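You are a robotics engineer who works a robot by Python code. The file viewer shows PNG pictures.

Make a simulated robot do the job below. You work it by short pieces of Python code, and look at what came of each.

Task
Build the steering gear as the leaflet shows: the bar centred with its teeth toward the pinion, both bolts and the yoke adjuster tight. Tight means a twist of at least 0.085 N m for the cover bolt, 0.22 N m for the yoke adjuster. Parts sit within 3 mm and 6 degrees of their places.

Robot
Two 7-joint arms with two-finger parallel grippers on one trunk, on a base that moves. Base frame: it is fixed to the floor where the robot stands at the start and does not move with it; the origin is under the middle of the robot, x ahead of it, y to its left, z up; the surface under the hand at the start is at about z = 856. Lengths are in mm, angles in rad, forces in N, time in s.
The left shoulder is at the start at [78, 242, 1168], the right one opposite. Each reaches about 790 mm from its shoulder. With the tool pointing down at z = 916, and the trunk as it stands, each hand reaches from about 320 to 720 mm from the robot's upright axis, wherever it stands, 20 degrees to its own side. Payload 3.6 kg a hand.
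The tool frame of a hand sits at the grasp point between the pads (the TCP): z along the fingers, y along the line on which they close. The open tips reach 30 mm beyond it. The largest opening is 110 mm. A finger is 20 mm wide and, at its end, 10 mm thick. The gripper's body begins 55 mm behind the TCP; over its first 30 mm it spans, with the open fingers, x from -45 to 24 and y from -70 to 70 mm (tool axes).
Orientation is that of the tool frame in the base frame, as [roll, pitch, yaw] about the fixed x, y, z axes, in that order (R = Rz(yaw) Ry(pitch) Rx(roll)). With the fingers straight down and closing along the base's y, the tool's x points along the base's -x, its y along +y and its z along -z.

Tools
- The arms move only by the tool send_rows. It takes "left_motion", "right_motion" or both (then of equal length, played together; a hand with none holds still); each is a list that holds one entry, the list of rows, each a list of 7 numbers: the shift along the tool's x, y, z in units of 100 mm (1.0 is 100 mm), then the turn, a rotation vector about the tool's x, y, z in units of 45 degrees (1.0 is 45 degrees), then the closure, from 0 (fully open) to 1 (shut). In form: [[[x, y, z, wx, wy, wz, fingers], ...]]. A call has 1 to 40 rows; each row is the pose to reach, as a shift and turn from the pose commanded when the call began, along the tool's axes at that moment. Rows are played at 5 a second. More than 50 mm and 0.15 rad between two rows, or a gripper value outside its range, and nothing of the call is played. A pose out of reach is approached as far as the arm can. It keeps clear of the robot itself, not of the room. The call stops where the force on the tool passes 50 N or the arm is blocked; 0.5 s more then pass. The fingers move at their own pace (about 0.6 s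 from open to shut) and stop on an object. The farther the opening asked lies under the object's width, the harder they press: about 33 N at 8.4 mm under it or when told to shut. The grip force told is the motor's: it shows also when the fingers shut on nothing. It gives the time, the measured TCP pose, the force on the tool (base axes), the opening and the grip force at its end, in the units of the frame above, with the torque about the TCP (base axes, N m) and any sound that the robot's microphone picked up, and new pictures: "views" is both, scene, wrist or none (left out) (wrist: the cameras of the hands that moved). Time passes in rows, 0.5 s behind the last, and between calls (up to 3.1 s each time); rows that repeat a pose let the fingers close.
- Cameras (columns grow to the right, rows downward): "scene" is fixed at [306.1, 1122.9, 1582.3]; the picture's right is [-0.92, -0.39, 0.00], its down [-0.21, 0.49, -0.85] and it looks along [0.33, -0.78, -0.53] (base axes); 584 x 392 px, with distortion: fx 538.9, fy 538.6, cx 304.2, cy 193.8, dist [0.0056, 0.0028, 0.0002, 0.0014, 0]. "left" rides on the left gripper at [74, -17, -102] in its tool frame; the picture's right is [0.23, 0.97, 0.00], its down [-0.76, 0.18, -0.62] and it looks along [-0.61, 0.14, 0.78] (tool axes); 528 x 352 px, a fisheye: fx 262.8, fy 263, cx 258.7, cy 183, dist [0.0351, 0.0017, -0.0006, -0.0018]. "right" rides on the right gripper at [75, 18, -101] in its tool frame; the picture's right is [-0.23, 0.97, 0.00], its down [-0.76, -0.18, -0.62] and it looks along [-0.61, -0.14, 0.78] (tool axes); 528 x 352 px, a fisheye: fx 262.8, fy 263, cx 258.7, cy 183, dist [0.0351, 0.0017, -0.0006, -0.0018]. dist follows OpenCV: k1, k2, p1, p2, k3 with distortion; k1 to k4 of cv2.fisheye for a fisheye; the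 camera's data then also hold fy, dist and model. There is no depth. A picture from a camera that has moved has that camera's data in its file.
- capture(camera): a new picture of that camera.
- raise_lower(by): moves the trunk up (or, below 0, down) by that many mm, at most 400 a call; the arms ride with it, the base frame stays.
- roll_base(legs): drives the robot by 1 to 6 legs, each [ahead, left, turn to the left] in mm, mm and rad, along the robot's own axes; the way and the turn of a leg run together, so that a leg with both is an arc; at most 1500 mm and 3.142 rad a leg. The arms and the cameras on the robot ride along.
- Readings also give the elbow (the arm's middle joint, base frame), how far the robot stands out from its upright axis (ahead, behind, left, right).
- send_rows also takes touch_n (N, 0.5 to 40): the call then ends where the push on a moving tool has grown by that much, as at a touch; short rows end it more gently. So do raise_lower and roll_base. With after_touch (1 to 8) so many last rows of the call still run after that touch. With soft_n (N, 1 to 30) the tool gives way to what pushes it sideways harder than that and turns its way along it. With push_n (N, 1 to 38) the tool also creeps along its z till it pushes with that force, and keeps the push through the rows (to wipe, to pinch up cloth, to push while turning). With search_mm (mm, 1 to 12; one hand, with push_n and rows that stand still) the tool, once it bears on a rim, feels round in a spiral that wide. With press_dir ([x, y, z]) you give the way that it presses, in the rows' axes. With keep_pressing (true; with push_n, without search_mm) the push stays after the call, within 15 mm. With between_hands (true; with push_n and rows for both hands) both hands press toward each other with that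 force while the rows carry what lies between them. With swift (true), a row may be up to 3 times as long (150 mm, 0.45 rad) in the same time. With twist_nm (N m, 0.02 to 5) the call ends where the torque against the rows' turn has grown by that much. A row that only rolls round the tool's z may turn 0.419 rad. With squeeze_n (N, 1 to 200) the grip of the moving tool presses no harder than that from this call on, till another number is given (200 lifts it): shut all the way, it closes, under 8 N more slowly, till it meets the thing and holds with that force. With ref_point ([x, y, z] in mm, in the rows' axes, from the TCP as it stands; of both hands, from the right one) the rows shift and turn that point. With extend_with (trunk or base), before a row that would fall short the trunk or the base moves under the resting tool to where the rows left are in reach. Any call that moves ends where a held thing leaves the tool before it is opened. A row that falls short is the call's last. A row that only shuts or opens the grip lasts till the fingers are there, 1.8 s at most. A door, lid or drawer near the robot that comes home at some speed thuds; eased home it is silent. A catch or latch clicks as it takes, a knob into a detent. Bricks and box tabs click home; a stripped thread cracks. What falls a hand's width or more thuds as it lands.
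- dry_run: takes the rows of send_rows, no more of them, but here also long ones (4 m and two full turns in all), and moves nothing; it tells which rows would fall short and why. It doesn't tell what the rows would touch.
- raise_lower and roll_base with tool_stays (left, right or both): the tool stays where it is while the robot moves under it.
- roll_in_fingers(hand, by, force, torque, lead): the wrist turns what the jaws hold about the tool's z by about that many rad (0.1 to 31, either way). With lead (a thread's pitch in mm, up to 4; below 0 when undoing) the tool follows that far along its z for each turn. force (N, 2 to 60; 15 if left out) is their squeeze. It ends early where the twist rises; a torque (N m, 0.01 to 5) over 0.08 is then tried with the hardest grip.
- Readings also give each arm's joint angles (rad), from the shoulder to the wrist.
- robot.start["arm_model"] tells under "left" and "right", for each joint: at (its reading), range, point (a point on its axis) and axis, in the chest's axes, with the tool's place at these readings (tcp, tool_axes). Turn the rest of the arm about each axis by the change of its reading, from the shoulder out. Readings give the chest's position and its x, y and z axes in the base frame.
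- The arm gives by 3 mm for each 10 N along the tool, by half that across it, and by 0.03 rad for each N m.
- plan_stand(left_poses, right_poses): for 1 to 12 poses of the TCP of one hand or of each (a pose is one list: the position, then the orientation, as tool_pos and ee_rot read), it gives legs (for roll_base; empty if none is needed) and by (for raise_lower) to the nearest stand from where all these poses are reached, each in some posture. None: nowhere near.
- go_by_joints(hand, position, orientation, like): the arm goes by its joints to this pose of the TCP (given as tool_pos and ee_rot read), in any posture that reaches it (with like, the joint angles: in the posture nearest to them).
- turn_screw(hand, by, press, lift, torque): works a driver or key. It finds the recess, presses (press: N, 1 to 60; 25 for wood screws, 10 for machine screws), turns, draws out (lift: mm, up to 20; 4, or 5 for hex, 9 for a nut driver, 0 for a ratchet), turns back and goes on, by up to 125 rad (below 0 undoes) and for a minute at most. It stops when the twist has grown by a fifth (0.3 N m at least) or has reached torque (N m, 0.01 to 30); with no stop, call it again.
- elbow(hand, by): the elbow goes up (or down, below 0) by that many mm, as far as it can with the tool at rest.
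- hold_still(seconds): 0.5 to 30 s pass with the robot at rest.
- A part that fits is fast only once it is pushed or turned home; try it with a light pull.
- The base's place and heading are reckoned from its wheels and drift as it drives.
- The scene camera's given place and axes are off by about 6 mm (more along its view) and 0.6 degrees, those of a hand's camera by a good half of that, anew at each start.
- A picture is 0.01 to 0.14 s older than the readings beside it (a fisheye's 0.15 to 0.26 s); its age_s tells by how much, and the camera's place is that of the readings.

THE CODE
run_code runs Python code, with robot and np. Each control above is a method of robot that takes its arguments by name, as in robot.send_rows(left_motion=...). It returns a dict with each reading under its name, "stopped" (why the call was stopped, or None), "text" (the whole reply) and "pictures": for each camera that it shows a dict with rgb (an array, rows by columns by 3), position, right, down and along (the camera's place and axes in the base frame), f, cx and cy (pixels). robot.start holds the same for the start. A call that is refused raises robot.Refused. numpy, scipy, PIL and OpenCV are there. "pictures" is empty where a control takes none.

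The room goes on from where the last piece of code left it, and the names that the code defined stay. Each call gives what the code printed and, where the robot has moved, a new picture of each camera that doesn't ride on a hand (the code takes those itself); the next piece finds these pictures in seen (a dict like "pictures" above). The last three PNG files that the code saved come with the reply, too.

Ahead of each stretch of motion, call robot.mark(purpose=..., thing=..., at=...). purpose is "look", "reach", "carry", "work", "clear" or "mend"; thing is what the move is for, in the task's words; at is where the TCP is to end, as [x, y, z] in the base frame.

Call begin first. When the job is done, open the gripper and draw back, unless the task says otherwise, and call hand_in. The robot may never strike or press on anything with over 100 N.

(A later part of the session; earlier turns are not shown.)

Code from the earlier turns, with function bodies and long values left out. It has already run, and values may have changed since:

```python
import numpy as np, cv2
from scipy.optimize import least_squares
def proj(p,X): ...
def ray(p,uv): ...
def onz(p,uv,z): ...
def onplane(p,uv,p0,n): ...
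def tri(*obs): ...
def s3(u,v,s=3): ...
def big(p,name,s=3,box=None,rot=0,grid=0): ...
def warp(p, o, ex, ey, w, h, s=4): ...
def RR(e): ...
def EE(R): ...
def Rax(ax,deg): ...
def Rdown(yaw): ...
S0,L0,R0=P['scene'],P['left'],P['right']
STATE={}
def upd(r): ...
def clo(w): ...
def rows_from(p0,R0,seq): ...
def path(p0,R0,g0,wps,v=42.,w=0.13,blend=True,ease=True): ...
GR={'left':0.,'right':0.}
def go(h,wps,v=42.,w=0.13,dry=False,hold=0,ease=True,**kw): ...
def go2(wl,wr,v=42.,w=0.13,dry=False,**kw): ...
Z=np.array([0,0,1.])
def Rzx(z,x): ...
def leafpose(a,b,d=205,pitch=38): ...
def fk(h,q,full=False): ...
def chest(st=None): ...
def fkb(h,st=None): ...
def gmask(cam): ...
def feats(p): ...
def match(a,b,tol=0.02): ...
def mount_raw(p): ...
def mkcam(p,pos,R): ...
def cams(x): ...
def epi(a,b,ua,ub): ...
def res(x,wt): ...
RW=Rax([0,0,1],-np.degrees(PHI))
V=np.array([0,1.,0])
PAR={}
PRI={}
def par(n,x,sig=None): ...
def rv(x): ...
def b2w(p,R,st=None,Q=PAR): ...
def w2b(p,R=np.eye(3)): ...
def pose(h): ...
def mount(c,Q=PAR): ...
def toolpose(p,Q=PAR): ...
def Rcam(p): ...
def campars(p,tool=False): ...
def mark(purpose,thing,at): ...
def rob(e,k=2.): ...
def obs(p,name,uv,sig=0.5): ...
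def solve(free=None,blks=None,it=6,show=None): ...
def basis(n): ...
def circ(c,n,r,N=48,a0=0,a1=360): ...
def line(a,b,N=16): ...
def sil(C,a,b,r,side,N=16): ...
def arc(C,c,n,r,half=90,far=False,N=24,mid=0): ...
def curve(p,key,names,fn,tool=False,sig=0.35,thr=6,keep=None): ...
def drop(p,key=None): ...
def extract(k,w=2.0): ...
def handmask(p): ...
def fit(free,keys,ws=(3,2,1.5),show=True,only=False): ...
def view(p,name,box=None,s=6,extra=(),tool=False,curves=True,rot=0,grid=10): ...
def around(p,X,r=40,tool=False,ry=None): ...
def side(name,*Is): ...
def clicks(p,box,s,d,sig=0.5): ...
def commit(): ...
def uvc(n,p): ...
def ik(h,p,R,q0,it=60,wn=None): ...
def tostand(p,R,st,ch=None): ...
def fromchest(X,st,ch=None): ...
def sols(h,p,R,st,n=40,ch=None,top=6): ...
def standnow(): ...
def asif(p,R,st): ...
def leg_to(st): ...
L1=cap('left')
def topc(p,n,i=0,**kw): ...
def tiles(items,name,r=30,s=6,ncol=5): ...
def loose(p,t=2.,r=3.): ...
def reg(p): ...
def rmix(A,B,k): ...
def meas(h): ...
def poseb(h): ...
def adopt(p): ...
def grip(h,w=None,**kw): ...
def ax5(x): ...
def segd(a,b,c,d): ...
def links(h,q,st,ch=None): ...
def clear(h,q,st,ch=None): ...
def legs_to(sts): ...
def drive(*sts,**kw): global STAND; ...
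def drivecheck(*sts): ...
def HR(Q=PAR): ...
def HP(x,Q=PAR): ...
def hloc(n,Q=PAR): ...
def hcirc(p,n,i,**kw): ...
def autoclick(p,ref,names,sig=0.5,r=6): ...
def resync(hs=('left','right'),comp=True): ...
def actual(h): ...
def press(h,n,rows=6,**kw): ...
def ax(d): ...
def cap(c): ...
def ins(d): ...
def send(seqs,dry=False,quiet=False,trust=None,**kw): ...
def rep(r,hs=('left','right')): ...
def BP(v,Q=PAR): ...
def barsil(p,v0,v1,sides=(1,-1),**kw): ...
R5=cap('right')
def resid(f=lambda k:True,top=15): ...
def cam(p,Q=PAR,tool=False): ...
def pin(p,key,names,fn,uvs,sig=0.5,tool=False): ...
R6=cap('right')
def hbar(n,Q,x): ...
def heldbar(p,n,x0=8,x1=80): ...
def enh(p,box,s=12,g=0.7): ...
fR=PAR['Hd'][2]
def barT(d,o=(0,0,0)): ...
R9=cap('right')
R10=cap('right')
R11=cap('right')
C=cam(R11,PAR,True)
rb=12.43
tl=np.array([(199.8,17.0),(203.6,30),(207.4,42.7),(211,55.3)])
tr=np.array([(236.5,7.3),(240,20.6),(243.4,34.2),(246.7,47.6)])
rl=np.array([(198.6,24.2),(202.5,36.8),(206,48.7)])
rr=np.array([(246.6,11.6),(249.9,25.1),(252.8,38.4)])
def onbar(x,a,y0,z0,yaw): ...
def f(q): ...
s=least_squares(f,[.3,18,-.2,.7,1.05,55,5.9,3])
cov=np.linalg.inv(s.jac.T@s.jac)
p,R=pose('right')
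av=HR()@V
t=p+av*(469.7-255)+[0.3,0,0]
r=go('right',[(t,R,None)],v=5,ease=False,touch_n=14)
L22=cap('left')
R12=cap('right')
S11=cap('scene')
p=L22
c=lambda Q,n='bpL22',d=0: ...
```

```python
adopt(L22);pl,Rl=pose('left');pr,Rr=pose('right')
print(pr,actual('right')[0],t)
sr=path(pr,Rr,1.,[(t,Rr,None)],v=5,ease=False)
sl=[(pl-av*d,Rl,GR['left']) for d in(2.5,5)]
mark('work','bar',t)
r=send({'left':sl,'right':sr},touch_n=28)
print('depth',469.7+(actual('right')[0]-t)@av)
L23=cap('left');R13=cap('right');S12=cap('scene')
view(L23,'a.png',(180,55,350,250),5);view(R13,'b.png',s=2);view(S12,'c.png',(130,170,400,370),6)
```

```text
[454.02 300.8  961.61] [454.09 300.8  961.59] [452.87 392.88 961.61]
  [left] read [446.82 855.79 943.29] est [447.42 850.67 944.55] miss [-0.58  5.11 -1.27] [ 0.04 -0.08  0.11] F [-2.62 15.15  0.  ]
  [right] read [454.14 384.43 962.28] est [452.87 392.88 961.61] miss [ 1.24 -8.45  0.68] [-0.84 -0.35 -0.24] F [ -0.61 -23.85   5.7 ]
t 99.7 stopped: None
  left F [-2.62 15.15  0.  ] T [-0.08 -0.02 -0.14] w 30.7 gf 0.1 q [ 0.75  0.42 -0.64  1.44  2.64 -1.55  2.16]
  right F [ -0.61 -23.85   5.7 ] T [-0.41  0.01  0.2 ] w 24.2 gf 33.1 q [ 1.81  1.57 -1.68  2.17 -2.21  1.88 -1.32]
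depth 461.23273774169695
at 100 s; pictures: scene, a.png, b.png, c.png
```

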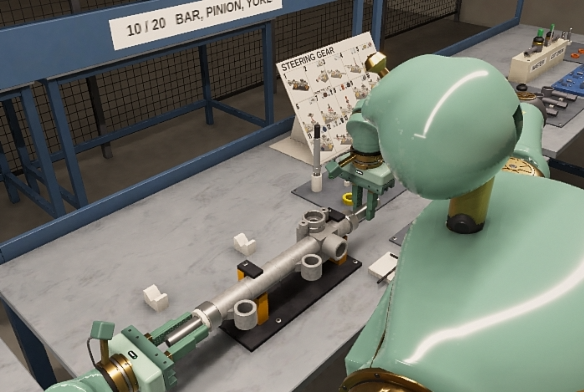

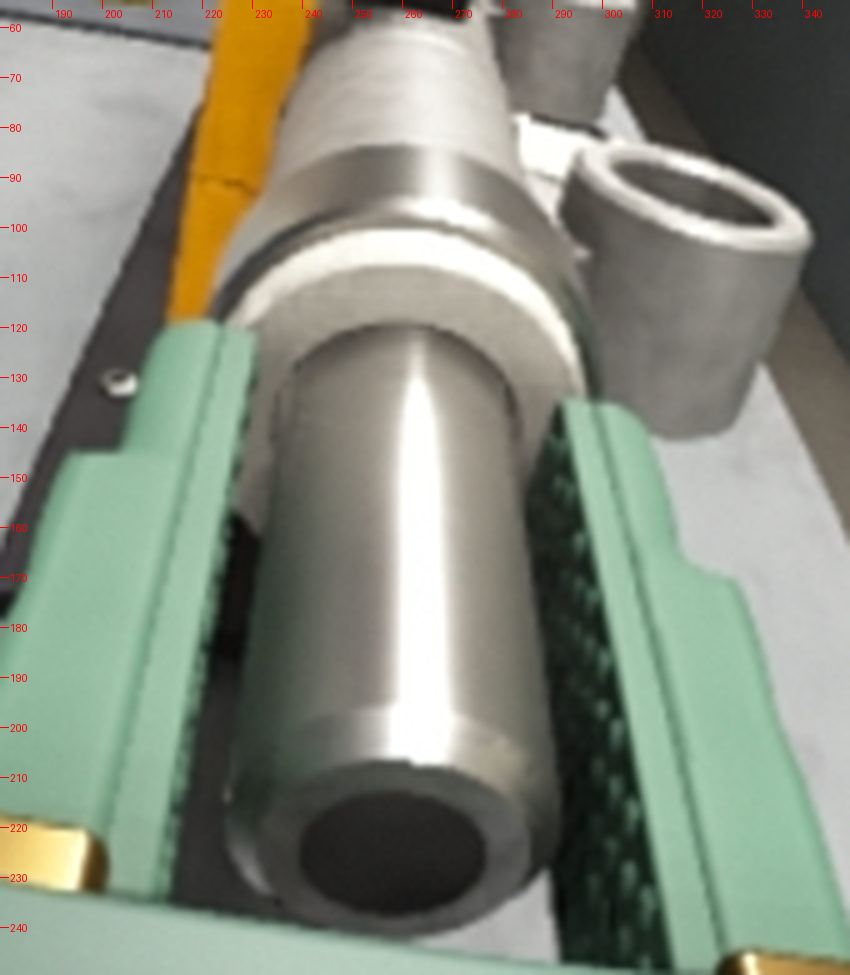

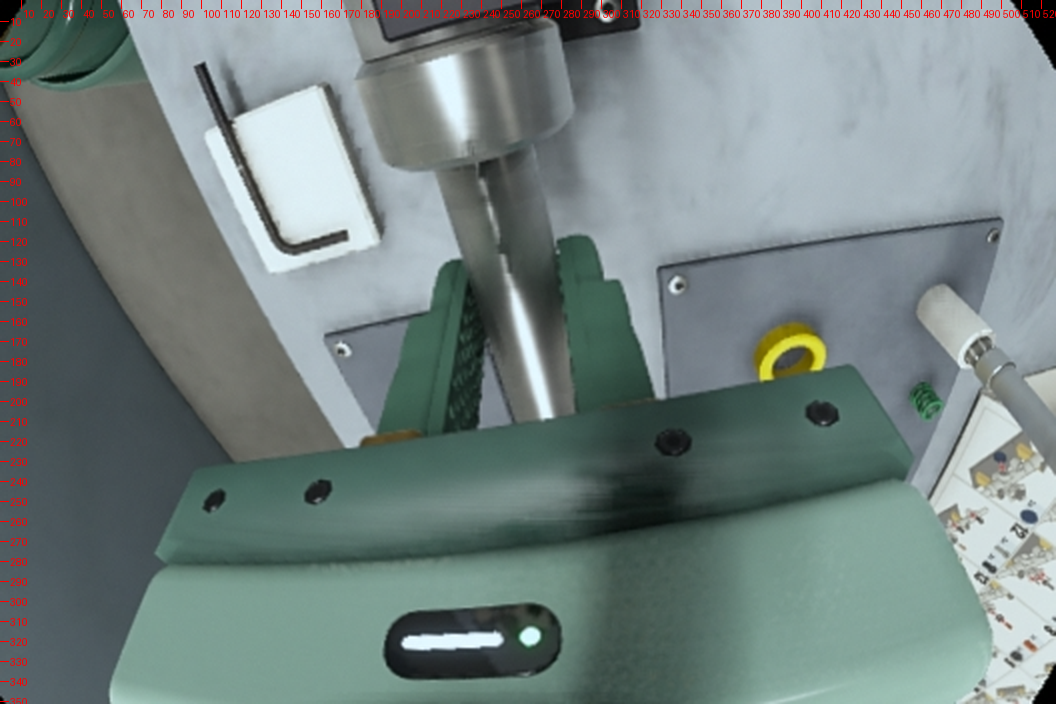

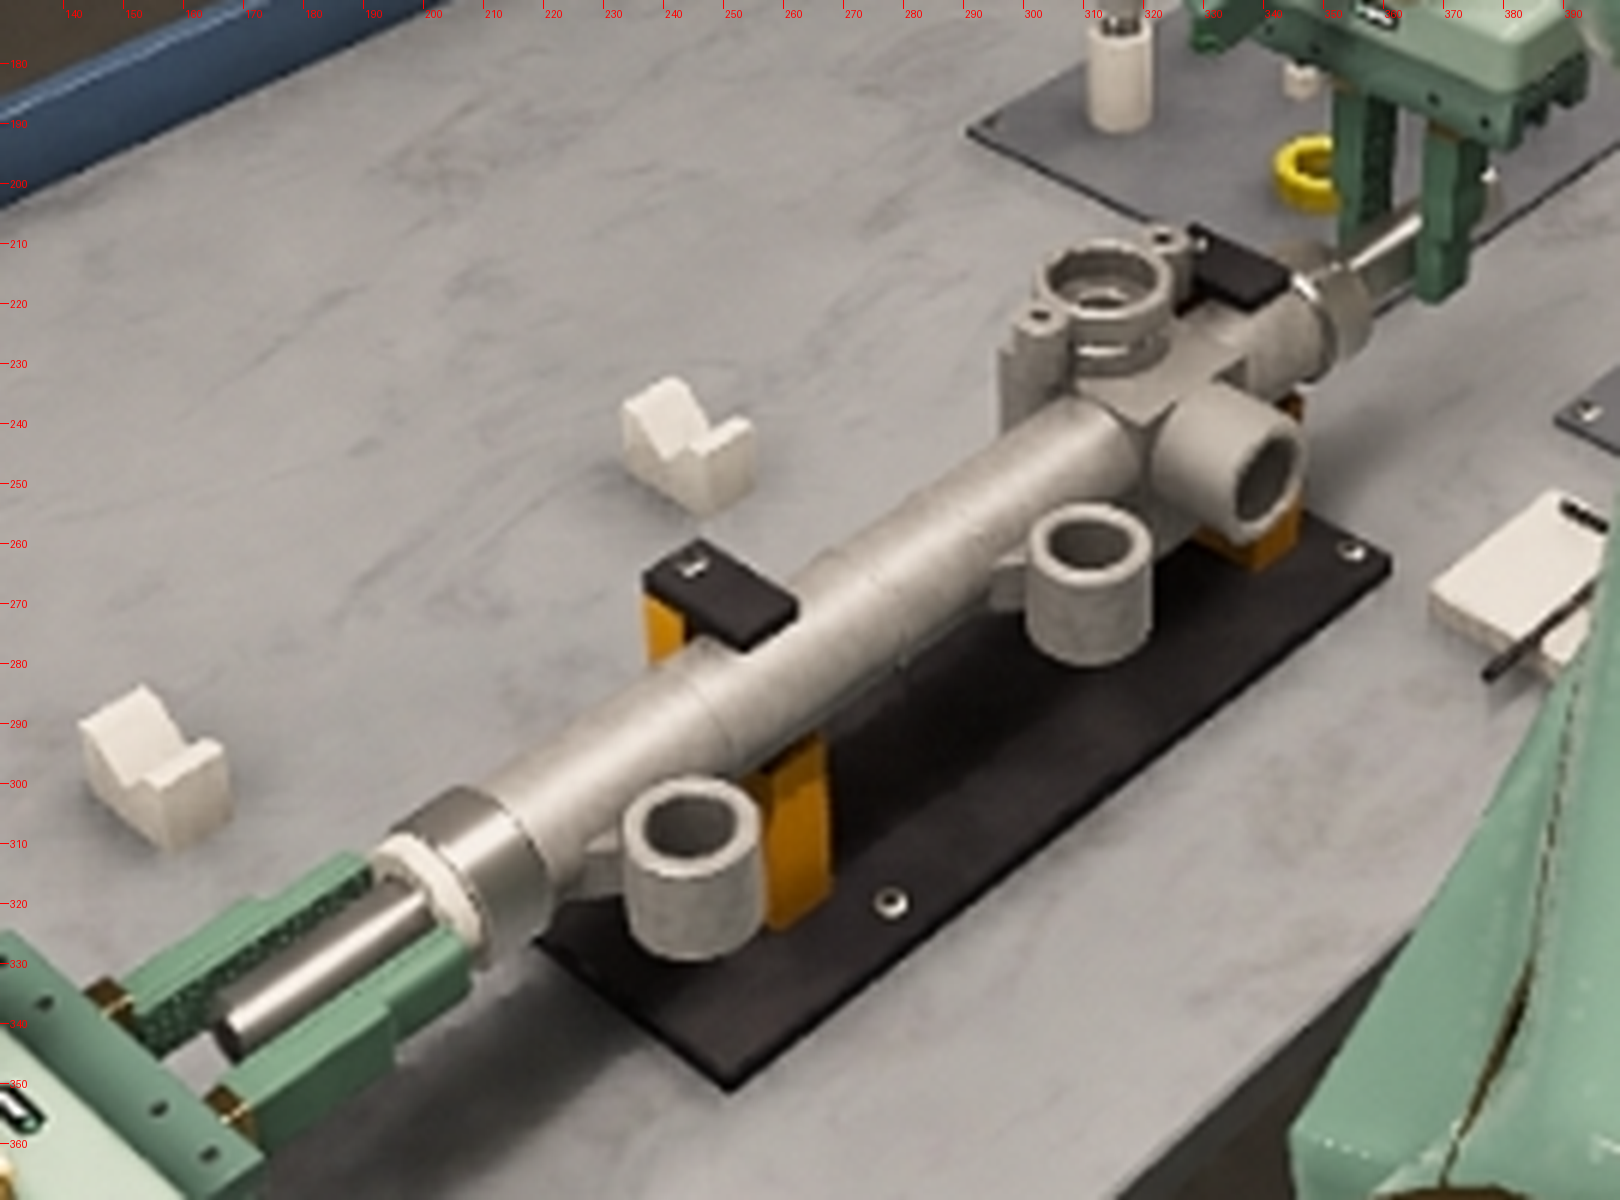

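```python
p=L23;loose(p,2,3)
par('bpL23',[0,7.9,-.5],[1,2,1]);par('tip23',[0.3,71,-0.7],[1,4,.5]);par('endD',[6.9,9.7,5],[.2,.7,1.5])
c=lambda Q,n='bpL23',d=0:HP(Q[n]+[0,Q['Hd'][3]-d,0],Q)
curve(p,'col',['H','Hd','collar'],lambda Q,C:arc(C,HP([0,Q['Hd'][3]-Q['collar'][0],0],Q),HR(Q)@V,Q['collar'][1],40,N=20))
curve(p,'face',['H','Hd','bpL23','bD'],lambda Q,C,c=c:arc(C,c(Q),HR(Q)@V,Q['bD'][0],70),thr=4)
for i in(0,1): topc(p,'eye2',i)
fit(['bpL23','e%d'%p['id']],lambda k:k[0]==p['id'],(3,2,1.5))
drop(L22,'face');drop(L22,'mouth')
def lefttip(p,n):
    tp=lambda Q,d=0:HP(Q[n]+[0,Q['Hd'][3]-d,0],Q)
    curve(p,'thole',['H','Hd',n,'endD'],lambda Q,C:circ(tp(Q),HR(Q)@V,Q['endD'][0],40),thr=4)
    curve(p,'tface',['H','Hd',n,'endD'],lambda Q,C:arc(C,tp(Q),HR(Q)@V,Q['endD'][1],90),thr=4)
    for s in(1,-1): curve(p,'tsil%d'%s,['H','Hd',n,'rbar'],lambda Q,C,s=s:sil(C,tp(Q,8),tp(Q,45),Q['rbar'][0],s),thr=4)
lefttip(p,'tip23')
fit(['tip23','endD'],lambda k:k[0]==p['id'] and k[1][0]=='t',(4,3,2,1.5))
view(p,'a.png',(200,80,320,250),7)
# right face
for q in(R9,R12,R13): loose(q,1.5,4)
clicks(R9,(0,0),3,dict(csR=(901,121),t1sNL=(1023,500),t2sNL=(546,583),keyL=(343,184),keyS=(559,432)),0.6)
clicks(R13,(0,0),2,dict(t1sNL=(678,285),t2sNL=(343,350),keyL=(199,63),keyS=(348,235),psFR=(608,9)),0.7)
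clicks(R12,(0,0),2,dict(t1sNL=(664,121),t2sNL=(278,214),t2sFL=(410,174),keyS=(281,59),bolt1=(895,321),bolt2=(879,382)),0.7);commit()
for i in(0,1): topc(R12,'yel1',i)
topc(R12,'t2a',0)
solve(['e%d'%q['id'] for q in(R9,R12,R13)],show=True)
ex=[arc(cam(R13),HP([0,fR+d,0]),HR()@V,r_,85) for d,r_ in((0,22),(2,23),(18,23))]
side('b.png',view(R13,'tmp.jpg',(170,0,300,100),8,extra=ex),view(R9,'tmp.jpg',(185,65,305,165),8,extra=[arc(cam(R9),HP([0,fR+d,0]),HR()@V,r_,85) for d,r_ in((0,22),(2,23),(18,23))]))
```

```text
cost 41 n 108 last step 0.09
  bpL23 [ 0.13  8.09 -0.57] +- [0.27 1.42 0.55]
cost 23 n 32 last step 0.02
  tip23 [ 0.22 70.54 -0.66] +- [0.06 0.39 0.41]
  endD [ 7.   10.11  5.  ] +- [0.12 0.16 1.5 ]
cost 11 n 32 last step 0.00
at 100 s; pictures: a.png, b.png
```

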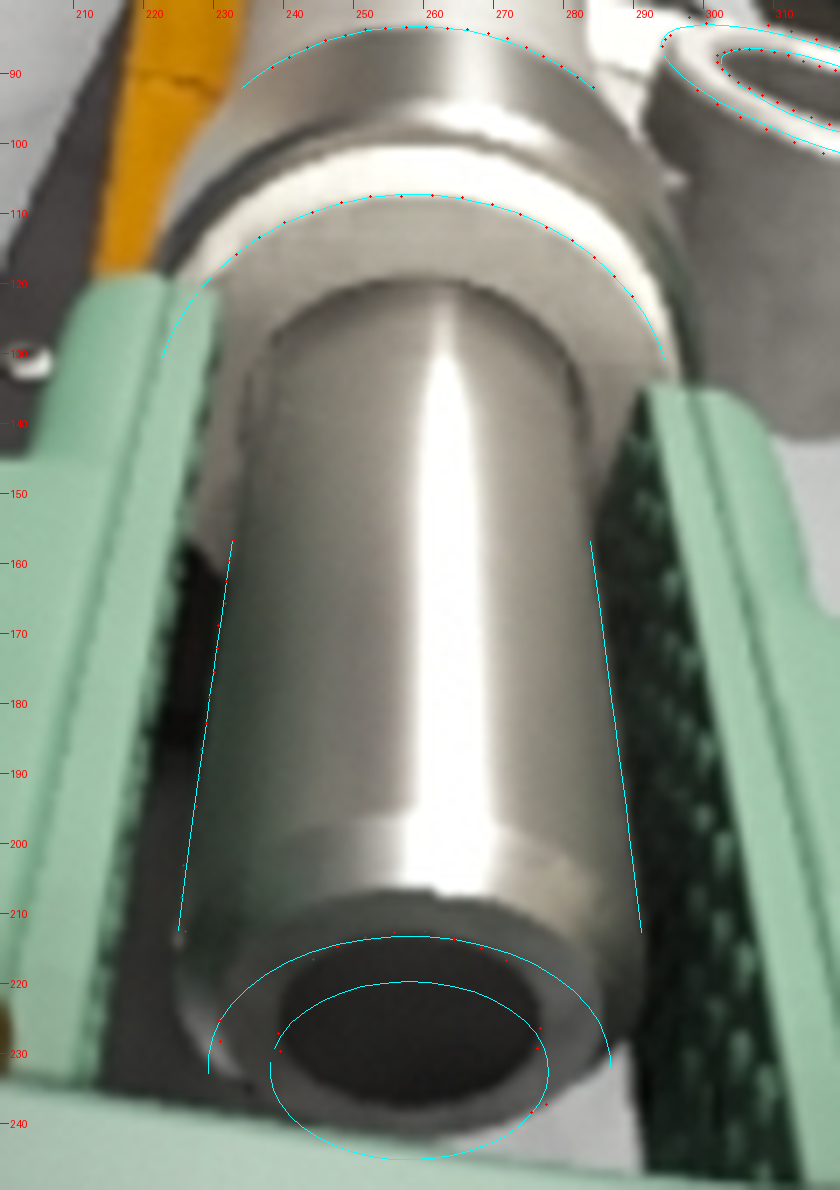

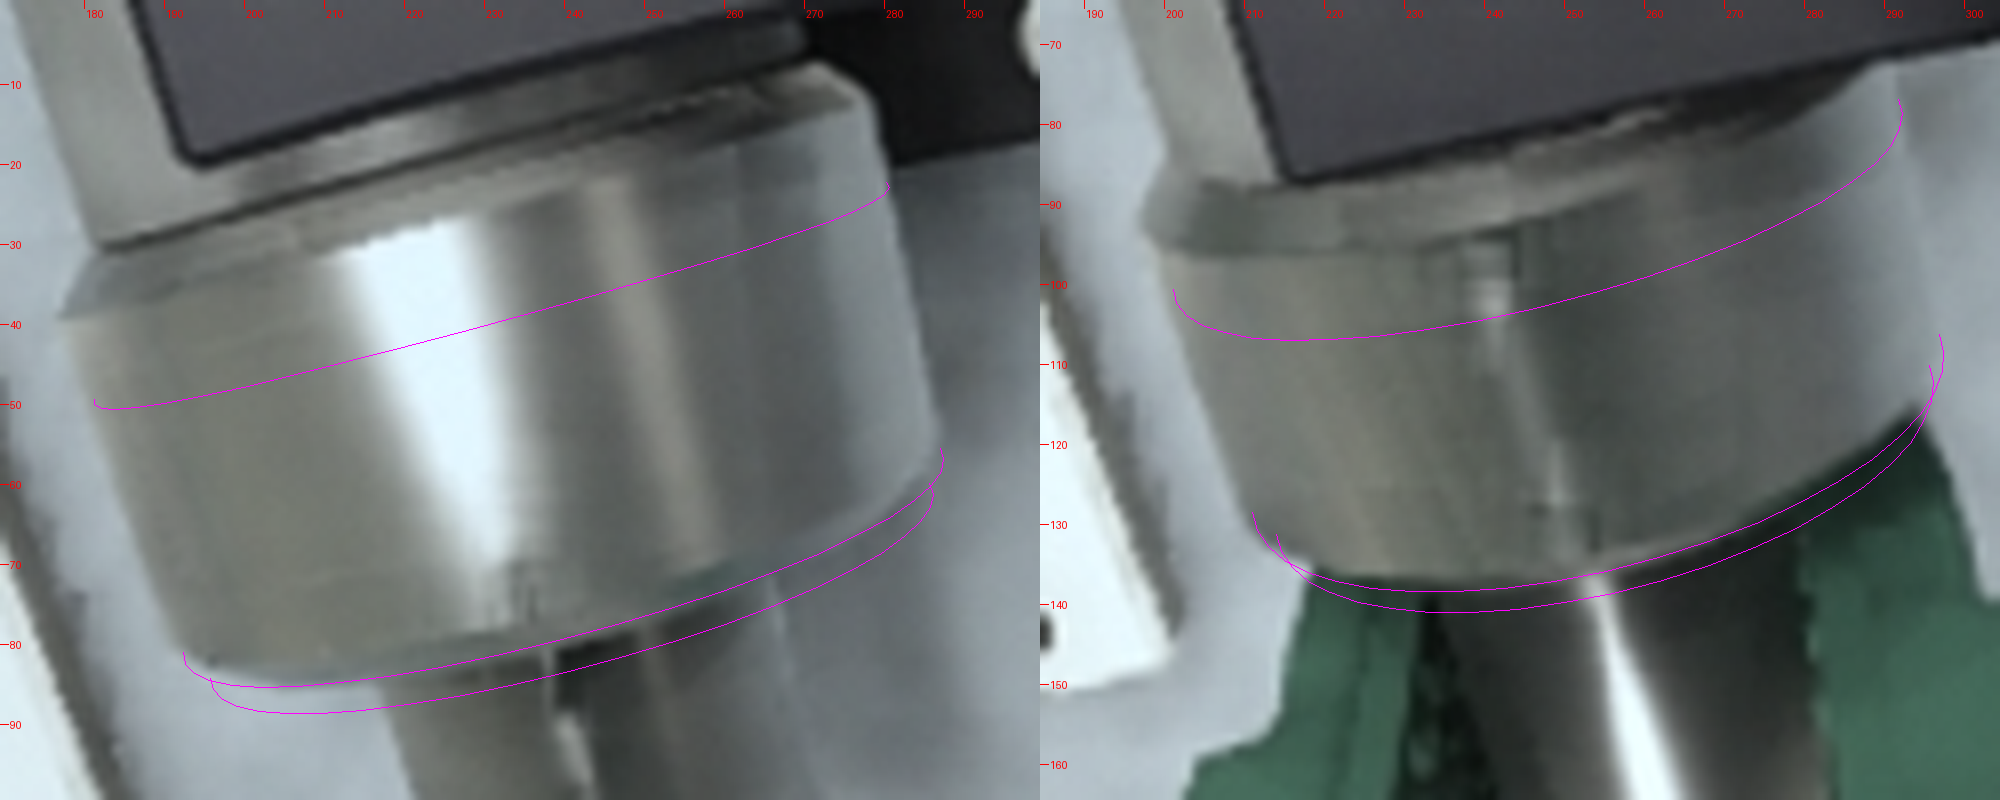

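```python
PAR['tip23'][1]=66;PRI['tip23'][0][1]=66;PAR['endD'][1]=9.7
fit(['tip23','endD'],lambda k:k[0]==L23['id'] and k[1][0]=='t',(3,2,1.5))
view(L23,'a.png',(200,160,320,250),7)
# walls of the tooth zone
print('left wall (R5)',onz(cam(R5),[(266.5,144.7)],PAR['bar'][1]+12.4),'bar',PAR['bar'])
C=cam(R11,PAR,True);print('right wall, tool x',onplane(C,[(235,66.5)],[0,0,18.7-12.4],[0,0,1]))
C=cam(R6,PAR,True);print('left wall, tool x',onplane(C,[(266.5,195)],[0,0,15.3-12.4],[0,0,1]))
print('right wall L1',onz(cam(L1),[s3(908,596)],PAR['bar'][1]+12.2), 'R0',onz(cam(R0),[(340+757/7-.5,1115/7-.5)],PAR['bar'][1]+12.2),'L0',onz(cam(L0),[(190+353/7-.5,60+1162/7-.5)],PAR['bar'][1]+12.2))
side('b.png',view(R11,'tmp.jpg',(185,0,305,210),5),view(R12,'tmp.jpg',(185,0,305,210),5),view(R13,'tmp.jpg',(185,0,305,210),5))
view(S12,'c.png',(150,180,390,360),7,extra=[circ(HP([0,PAR['Hd'][3]+PAR['tip23'][1],-.6]),V,9.7),circ(HP([0,PAR['Hd'][3]+PAR['tip23'][1]-549.5+4,-.6]),V,12.4)])
```

```text
cost 7 n 70 last step 0.00
  tip23 [ 0.21 67.09 -0.71] +- [0.06 0.29 0.32]
  endD [6.83 9.92 5.  ] +- [0.05 0.07 1.5 ]
left wall (R5) [627.85 640.36 896.66] bar [628.96 884.26  11.68 385.62 935.57]
right wall, tool x [49.56  0.54  6.3 ]
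left wall, tool x [-21.98  -1.13   2.9 ]
right wall L1 [623.68 474.71 896.46] R0 [624.87 479.22 896.46] L0 [626.01 481.87 896.46]
at 100 s; pictures: a.png, b.png, c.png
```

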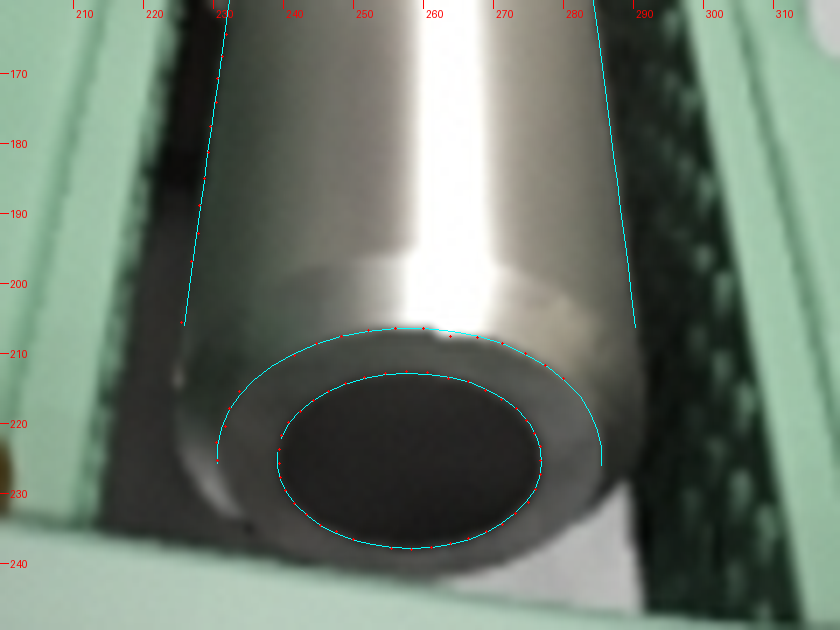

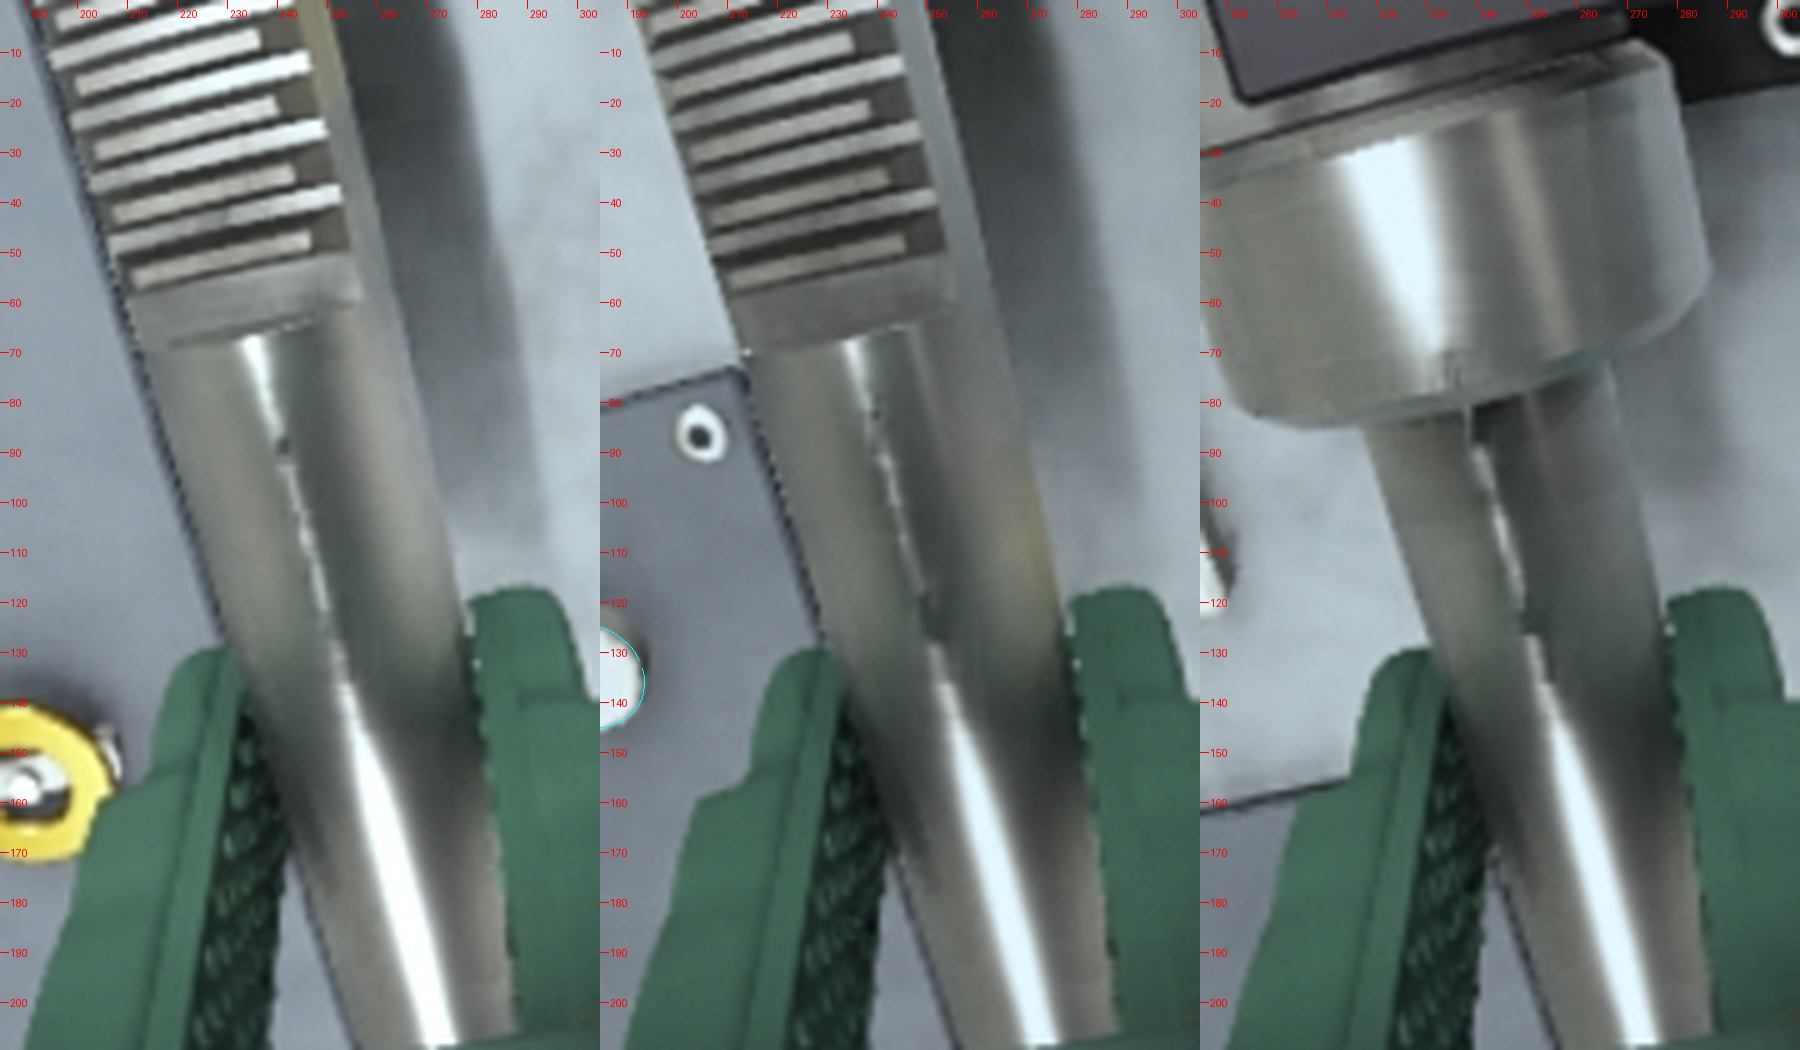

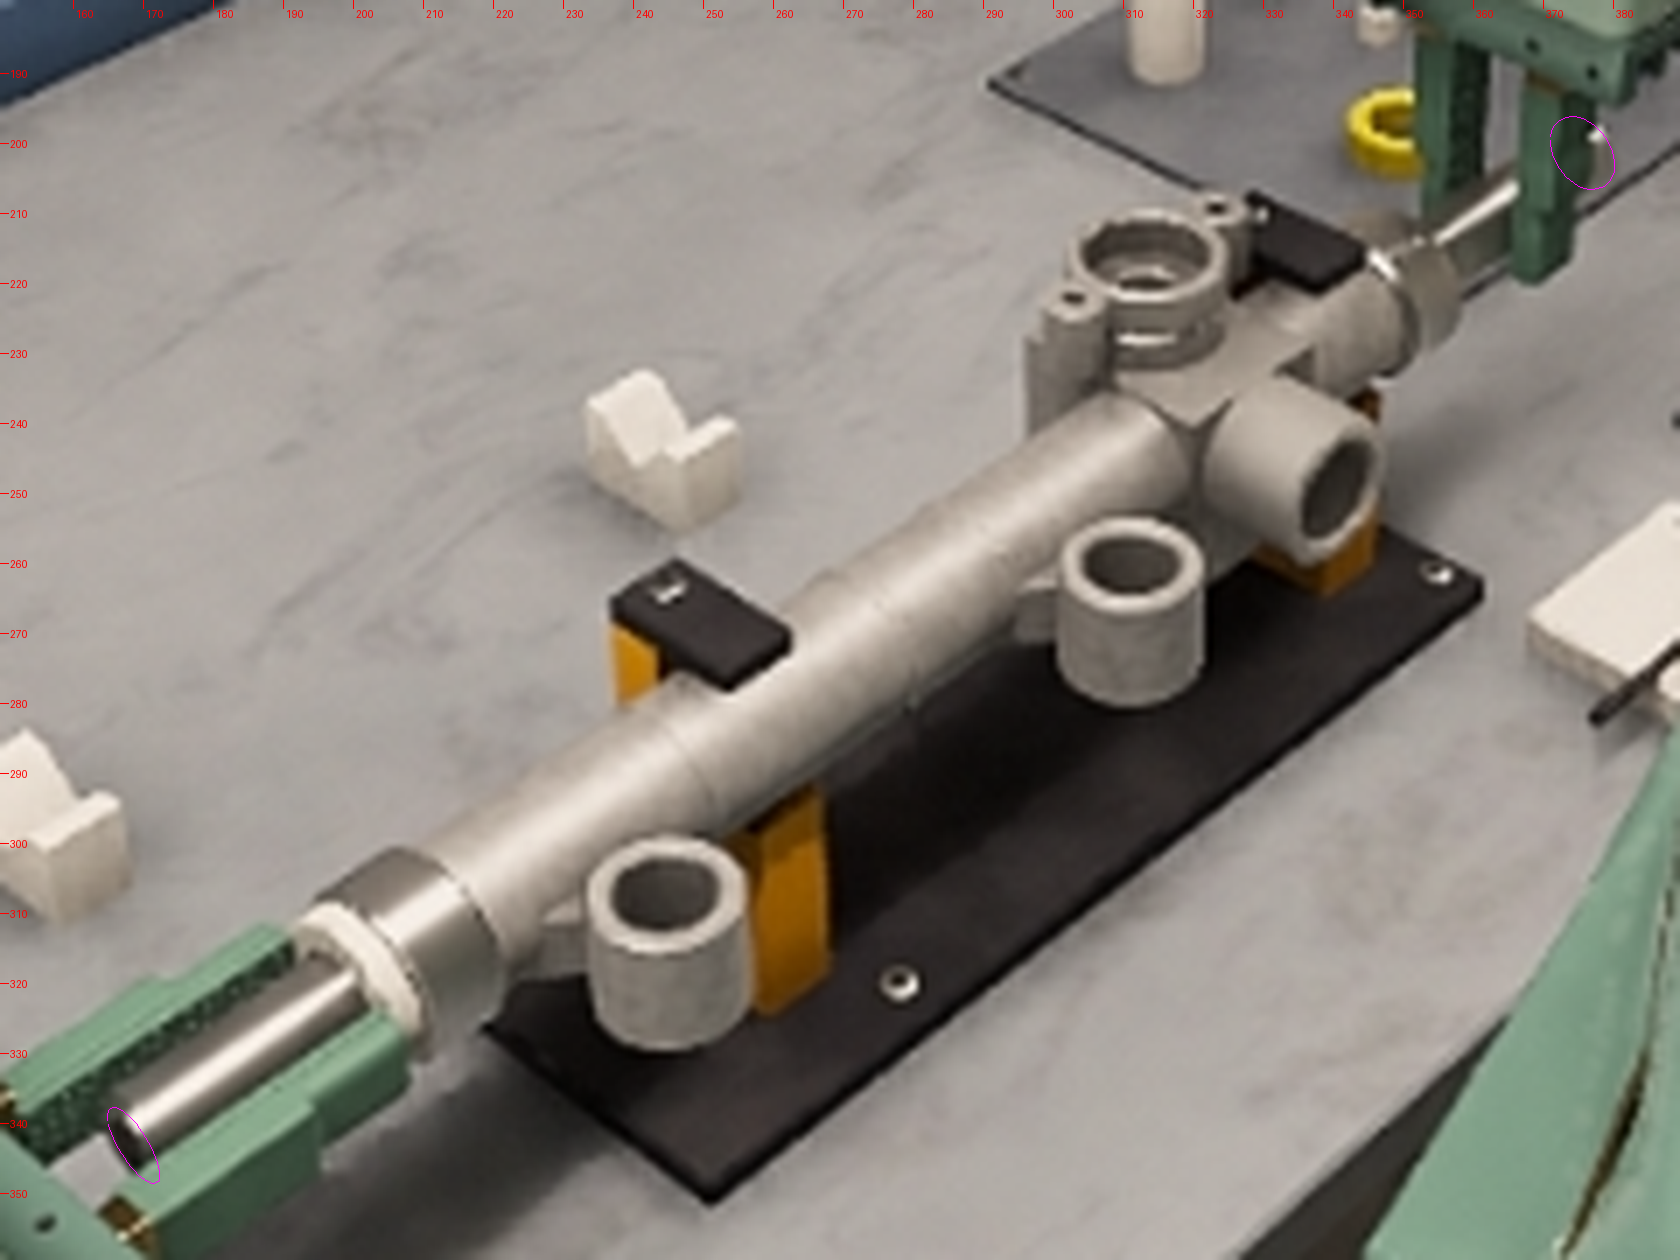

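```python
print({k:v for k,v in STATE.items() if 'allow' in k})
pr,Rr=pose('right')
t2=pr+av*11.5+[0,0,3]
mark('work','bar',t2)
r=go('right',[(t2,Rr,None)],v=3,ease=False,hold=1)
L24=cap('left');S13=cap('scene')
p=L24;loose(p,2,3)
def leftref(p):
    curve(p,'col',['H','Hd','collar'],lambda Q,C:arc(C,HP([0,Q['Hd'][3]-Q['collar'][0],0],Q),HR(Q)@V,Q['collar'][1],40,N=20))
    for i in(0,1): topc(p,'eye2',i)
leftref(p);fit(['e%d'%p['id']],lambda k:k[0]==p['id'],(3,2,1.5))
ex=[circ(HP([0.2,PAR['Hd'][3]+d,-.7]),HR()@V,9.9) for d in(75,81)]
view(p,'a.png',(200,80,320,260),7,extra=ex);view(S13,'b.png',(150,300,220,360),14,extra=ex)
print(RW@STATE['left_force'])
```

```text
{"right joints allow a turn about the tool's z of": [4.189, -1.571], "left joints allow a turn about the tool's z of": [4.538, -1.047]}
  [right] read [453.43 403.11 961.4 ] est [452.71 404.38 964.61] miss [ 0.71 -1.28 -3.21] [-0.21 -0.11 -0.13] F [ 0.48 -4.95 -5.5 ]
t 100.8 stopped: None
  right F [ 0.48 -4.95 -5.5 ] T [-0.19 -0.01  0.06] w 24.6 gf 33.4 q [ 1.81  1.53 -1.67  2.19 -2.19  1.87 -1.27]
cost 40 n 92 last step 0.08
[-4.06 13.    0.5 ]
at 101 s; pictures: scene, a.png, b.png
```

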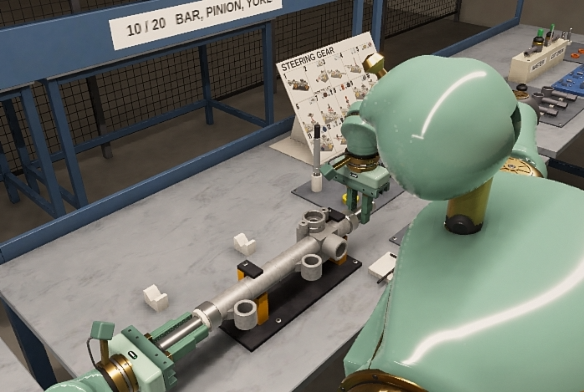

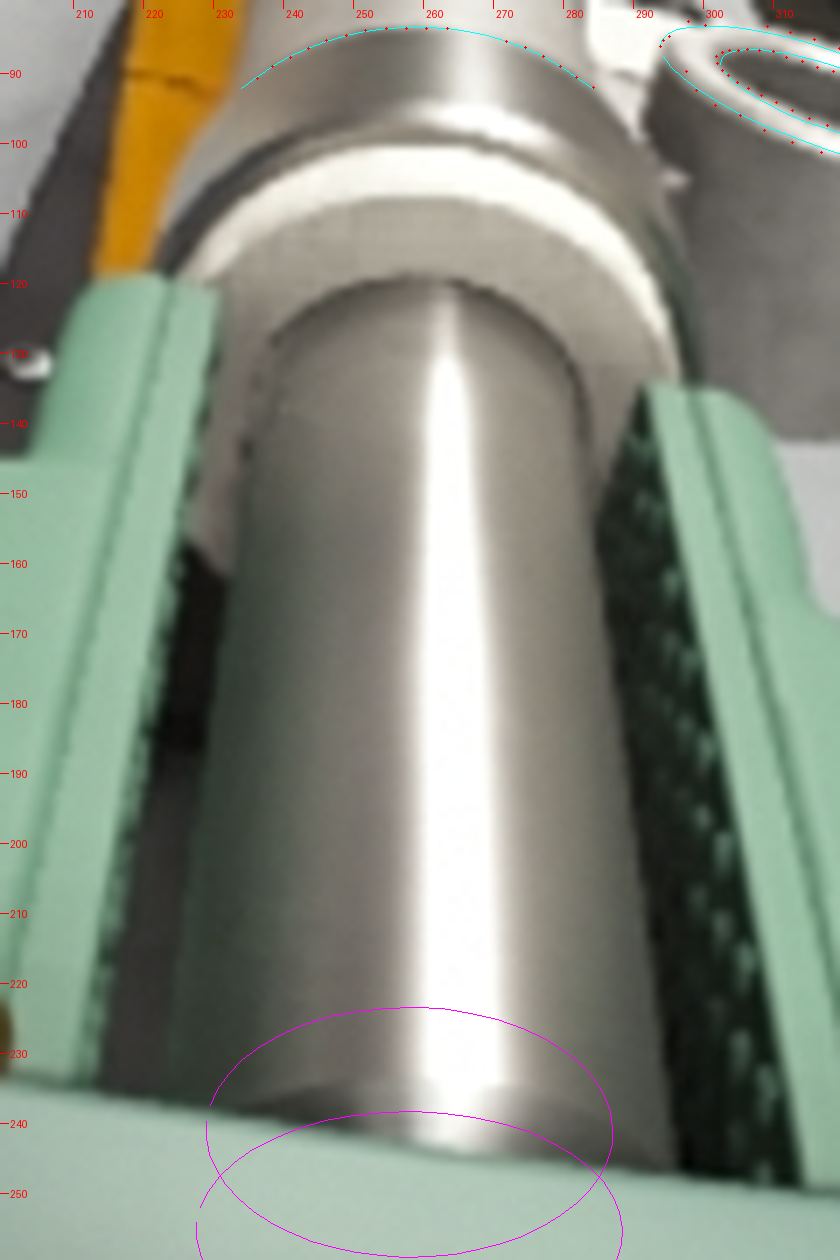

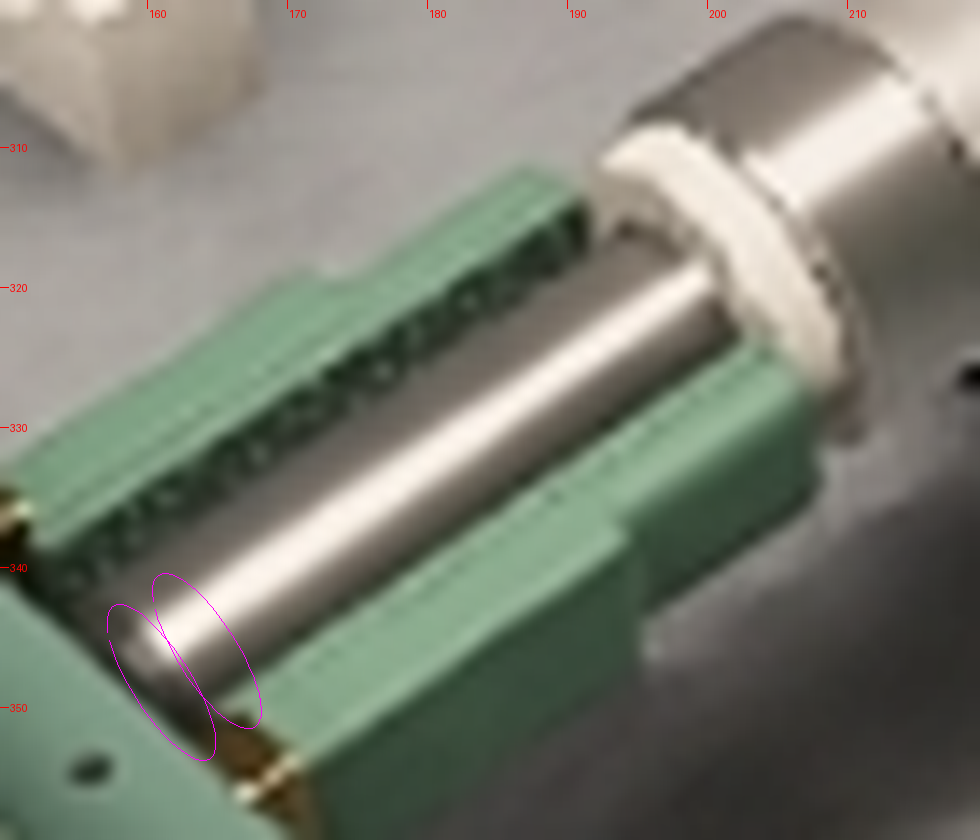

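```python
fL=PAR['Hd'][3];o=np.array([0.2,0,-0.7])
def axL(d): return HP(np.array([0,fL+30+d,0])+o)
RL0=HR()@Rzx(-V,Z)
def RL(a): return RL0@Rax(Z,a)
print(RL(67.5)[:,0])
resync(('left',));pl,Rl=pose('left')
mark('reach','bar',axL(27))
wps=[(axL(13),RL(0),clo(36)),(axL(27),RL(67.5),clo(36))]
s=path(pl,Rl,GR['left'],wps,v=8,w=0.14)
send({'left':s},dry=True)
r=send({'left':s+[s[-1]]})
L25=cap('left');S14=cap('scene')
view(L25,'a.png',s=3);view(S14,'b.png',(60,270,260,392),7)
```

```text
[-0.92 -0.01  0.38]
every row is in reach
  [left] read [446.42 876.72 945.41] est [446.65 874.89 944.8 ] miss [-0.25  2.04  0.67] [0.23 0.01 0.31] F [-1.11  0.97  0.7 ]
t 103.7 stopped: None
  left F [-1.11  0.97  0.7 ] T [-0.01 -0.01  0.01] w 36.0 gf 0.1 q [ 0.65  0.28 -0.35  1.42  2.55 -1.83  1.2 ]
at 104 s; pictures: scene, a.png, b.png
```

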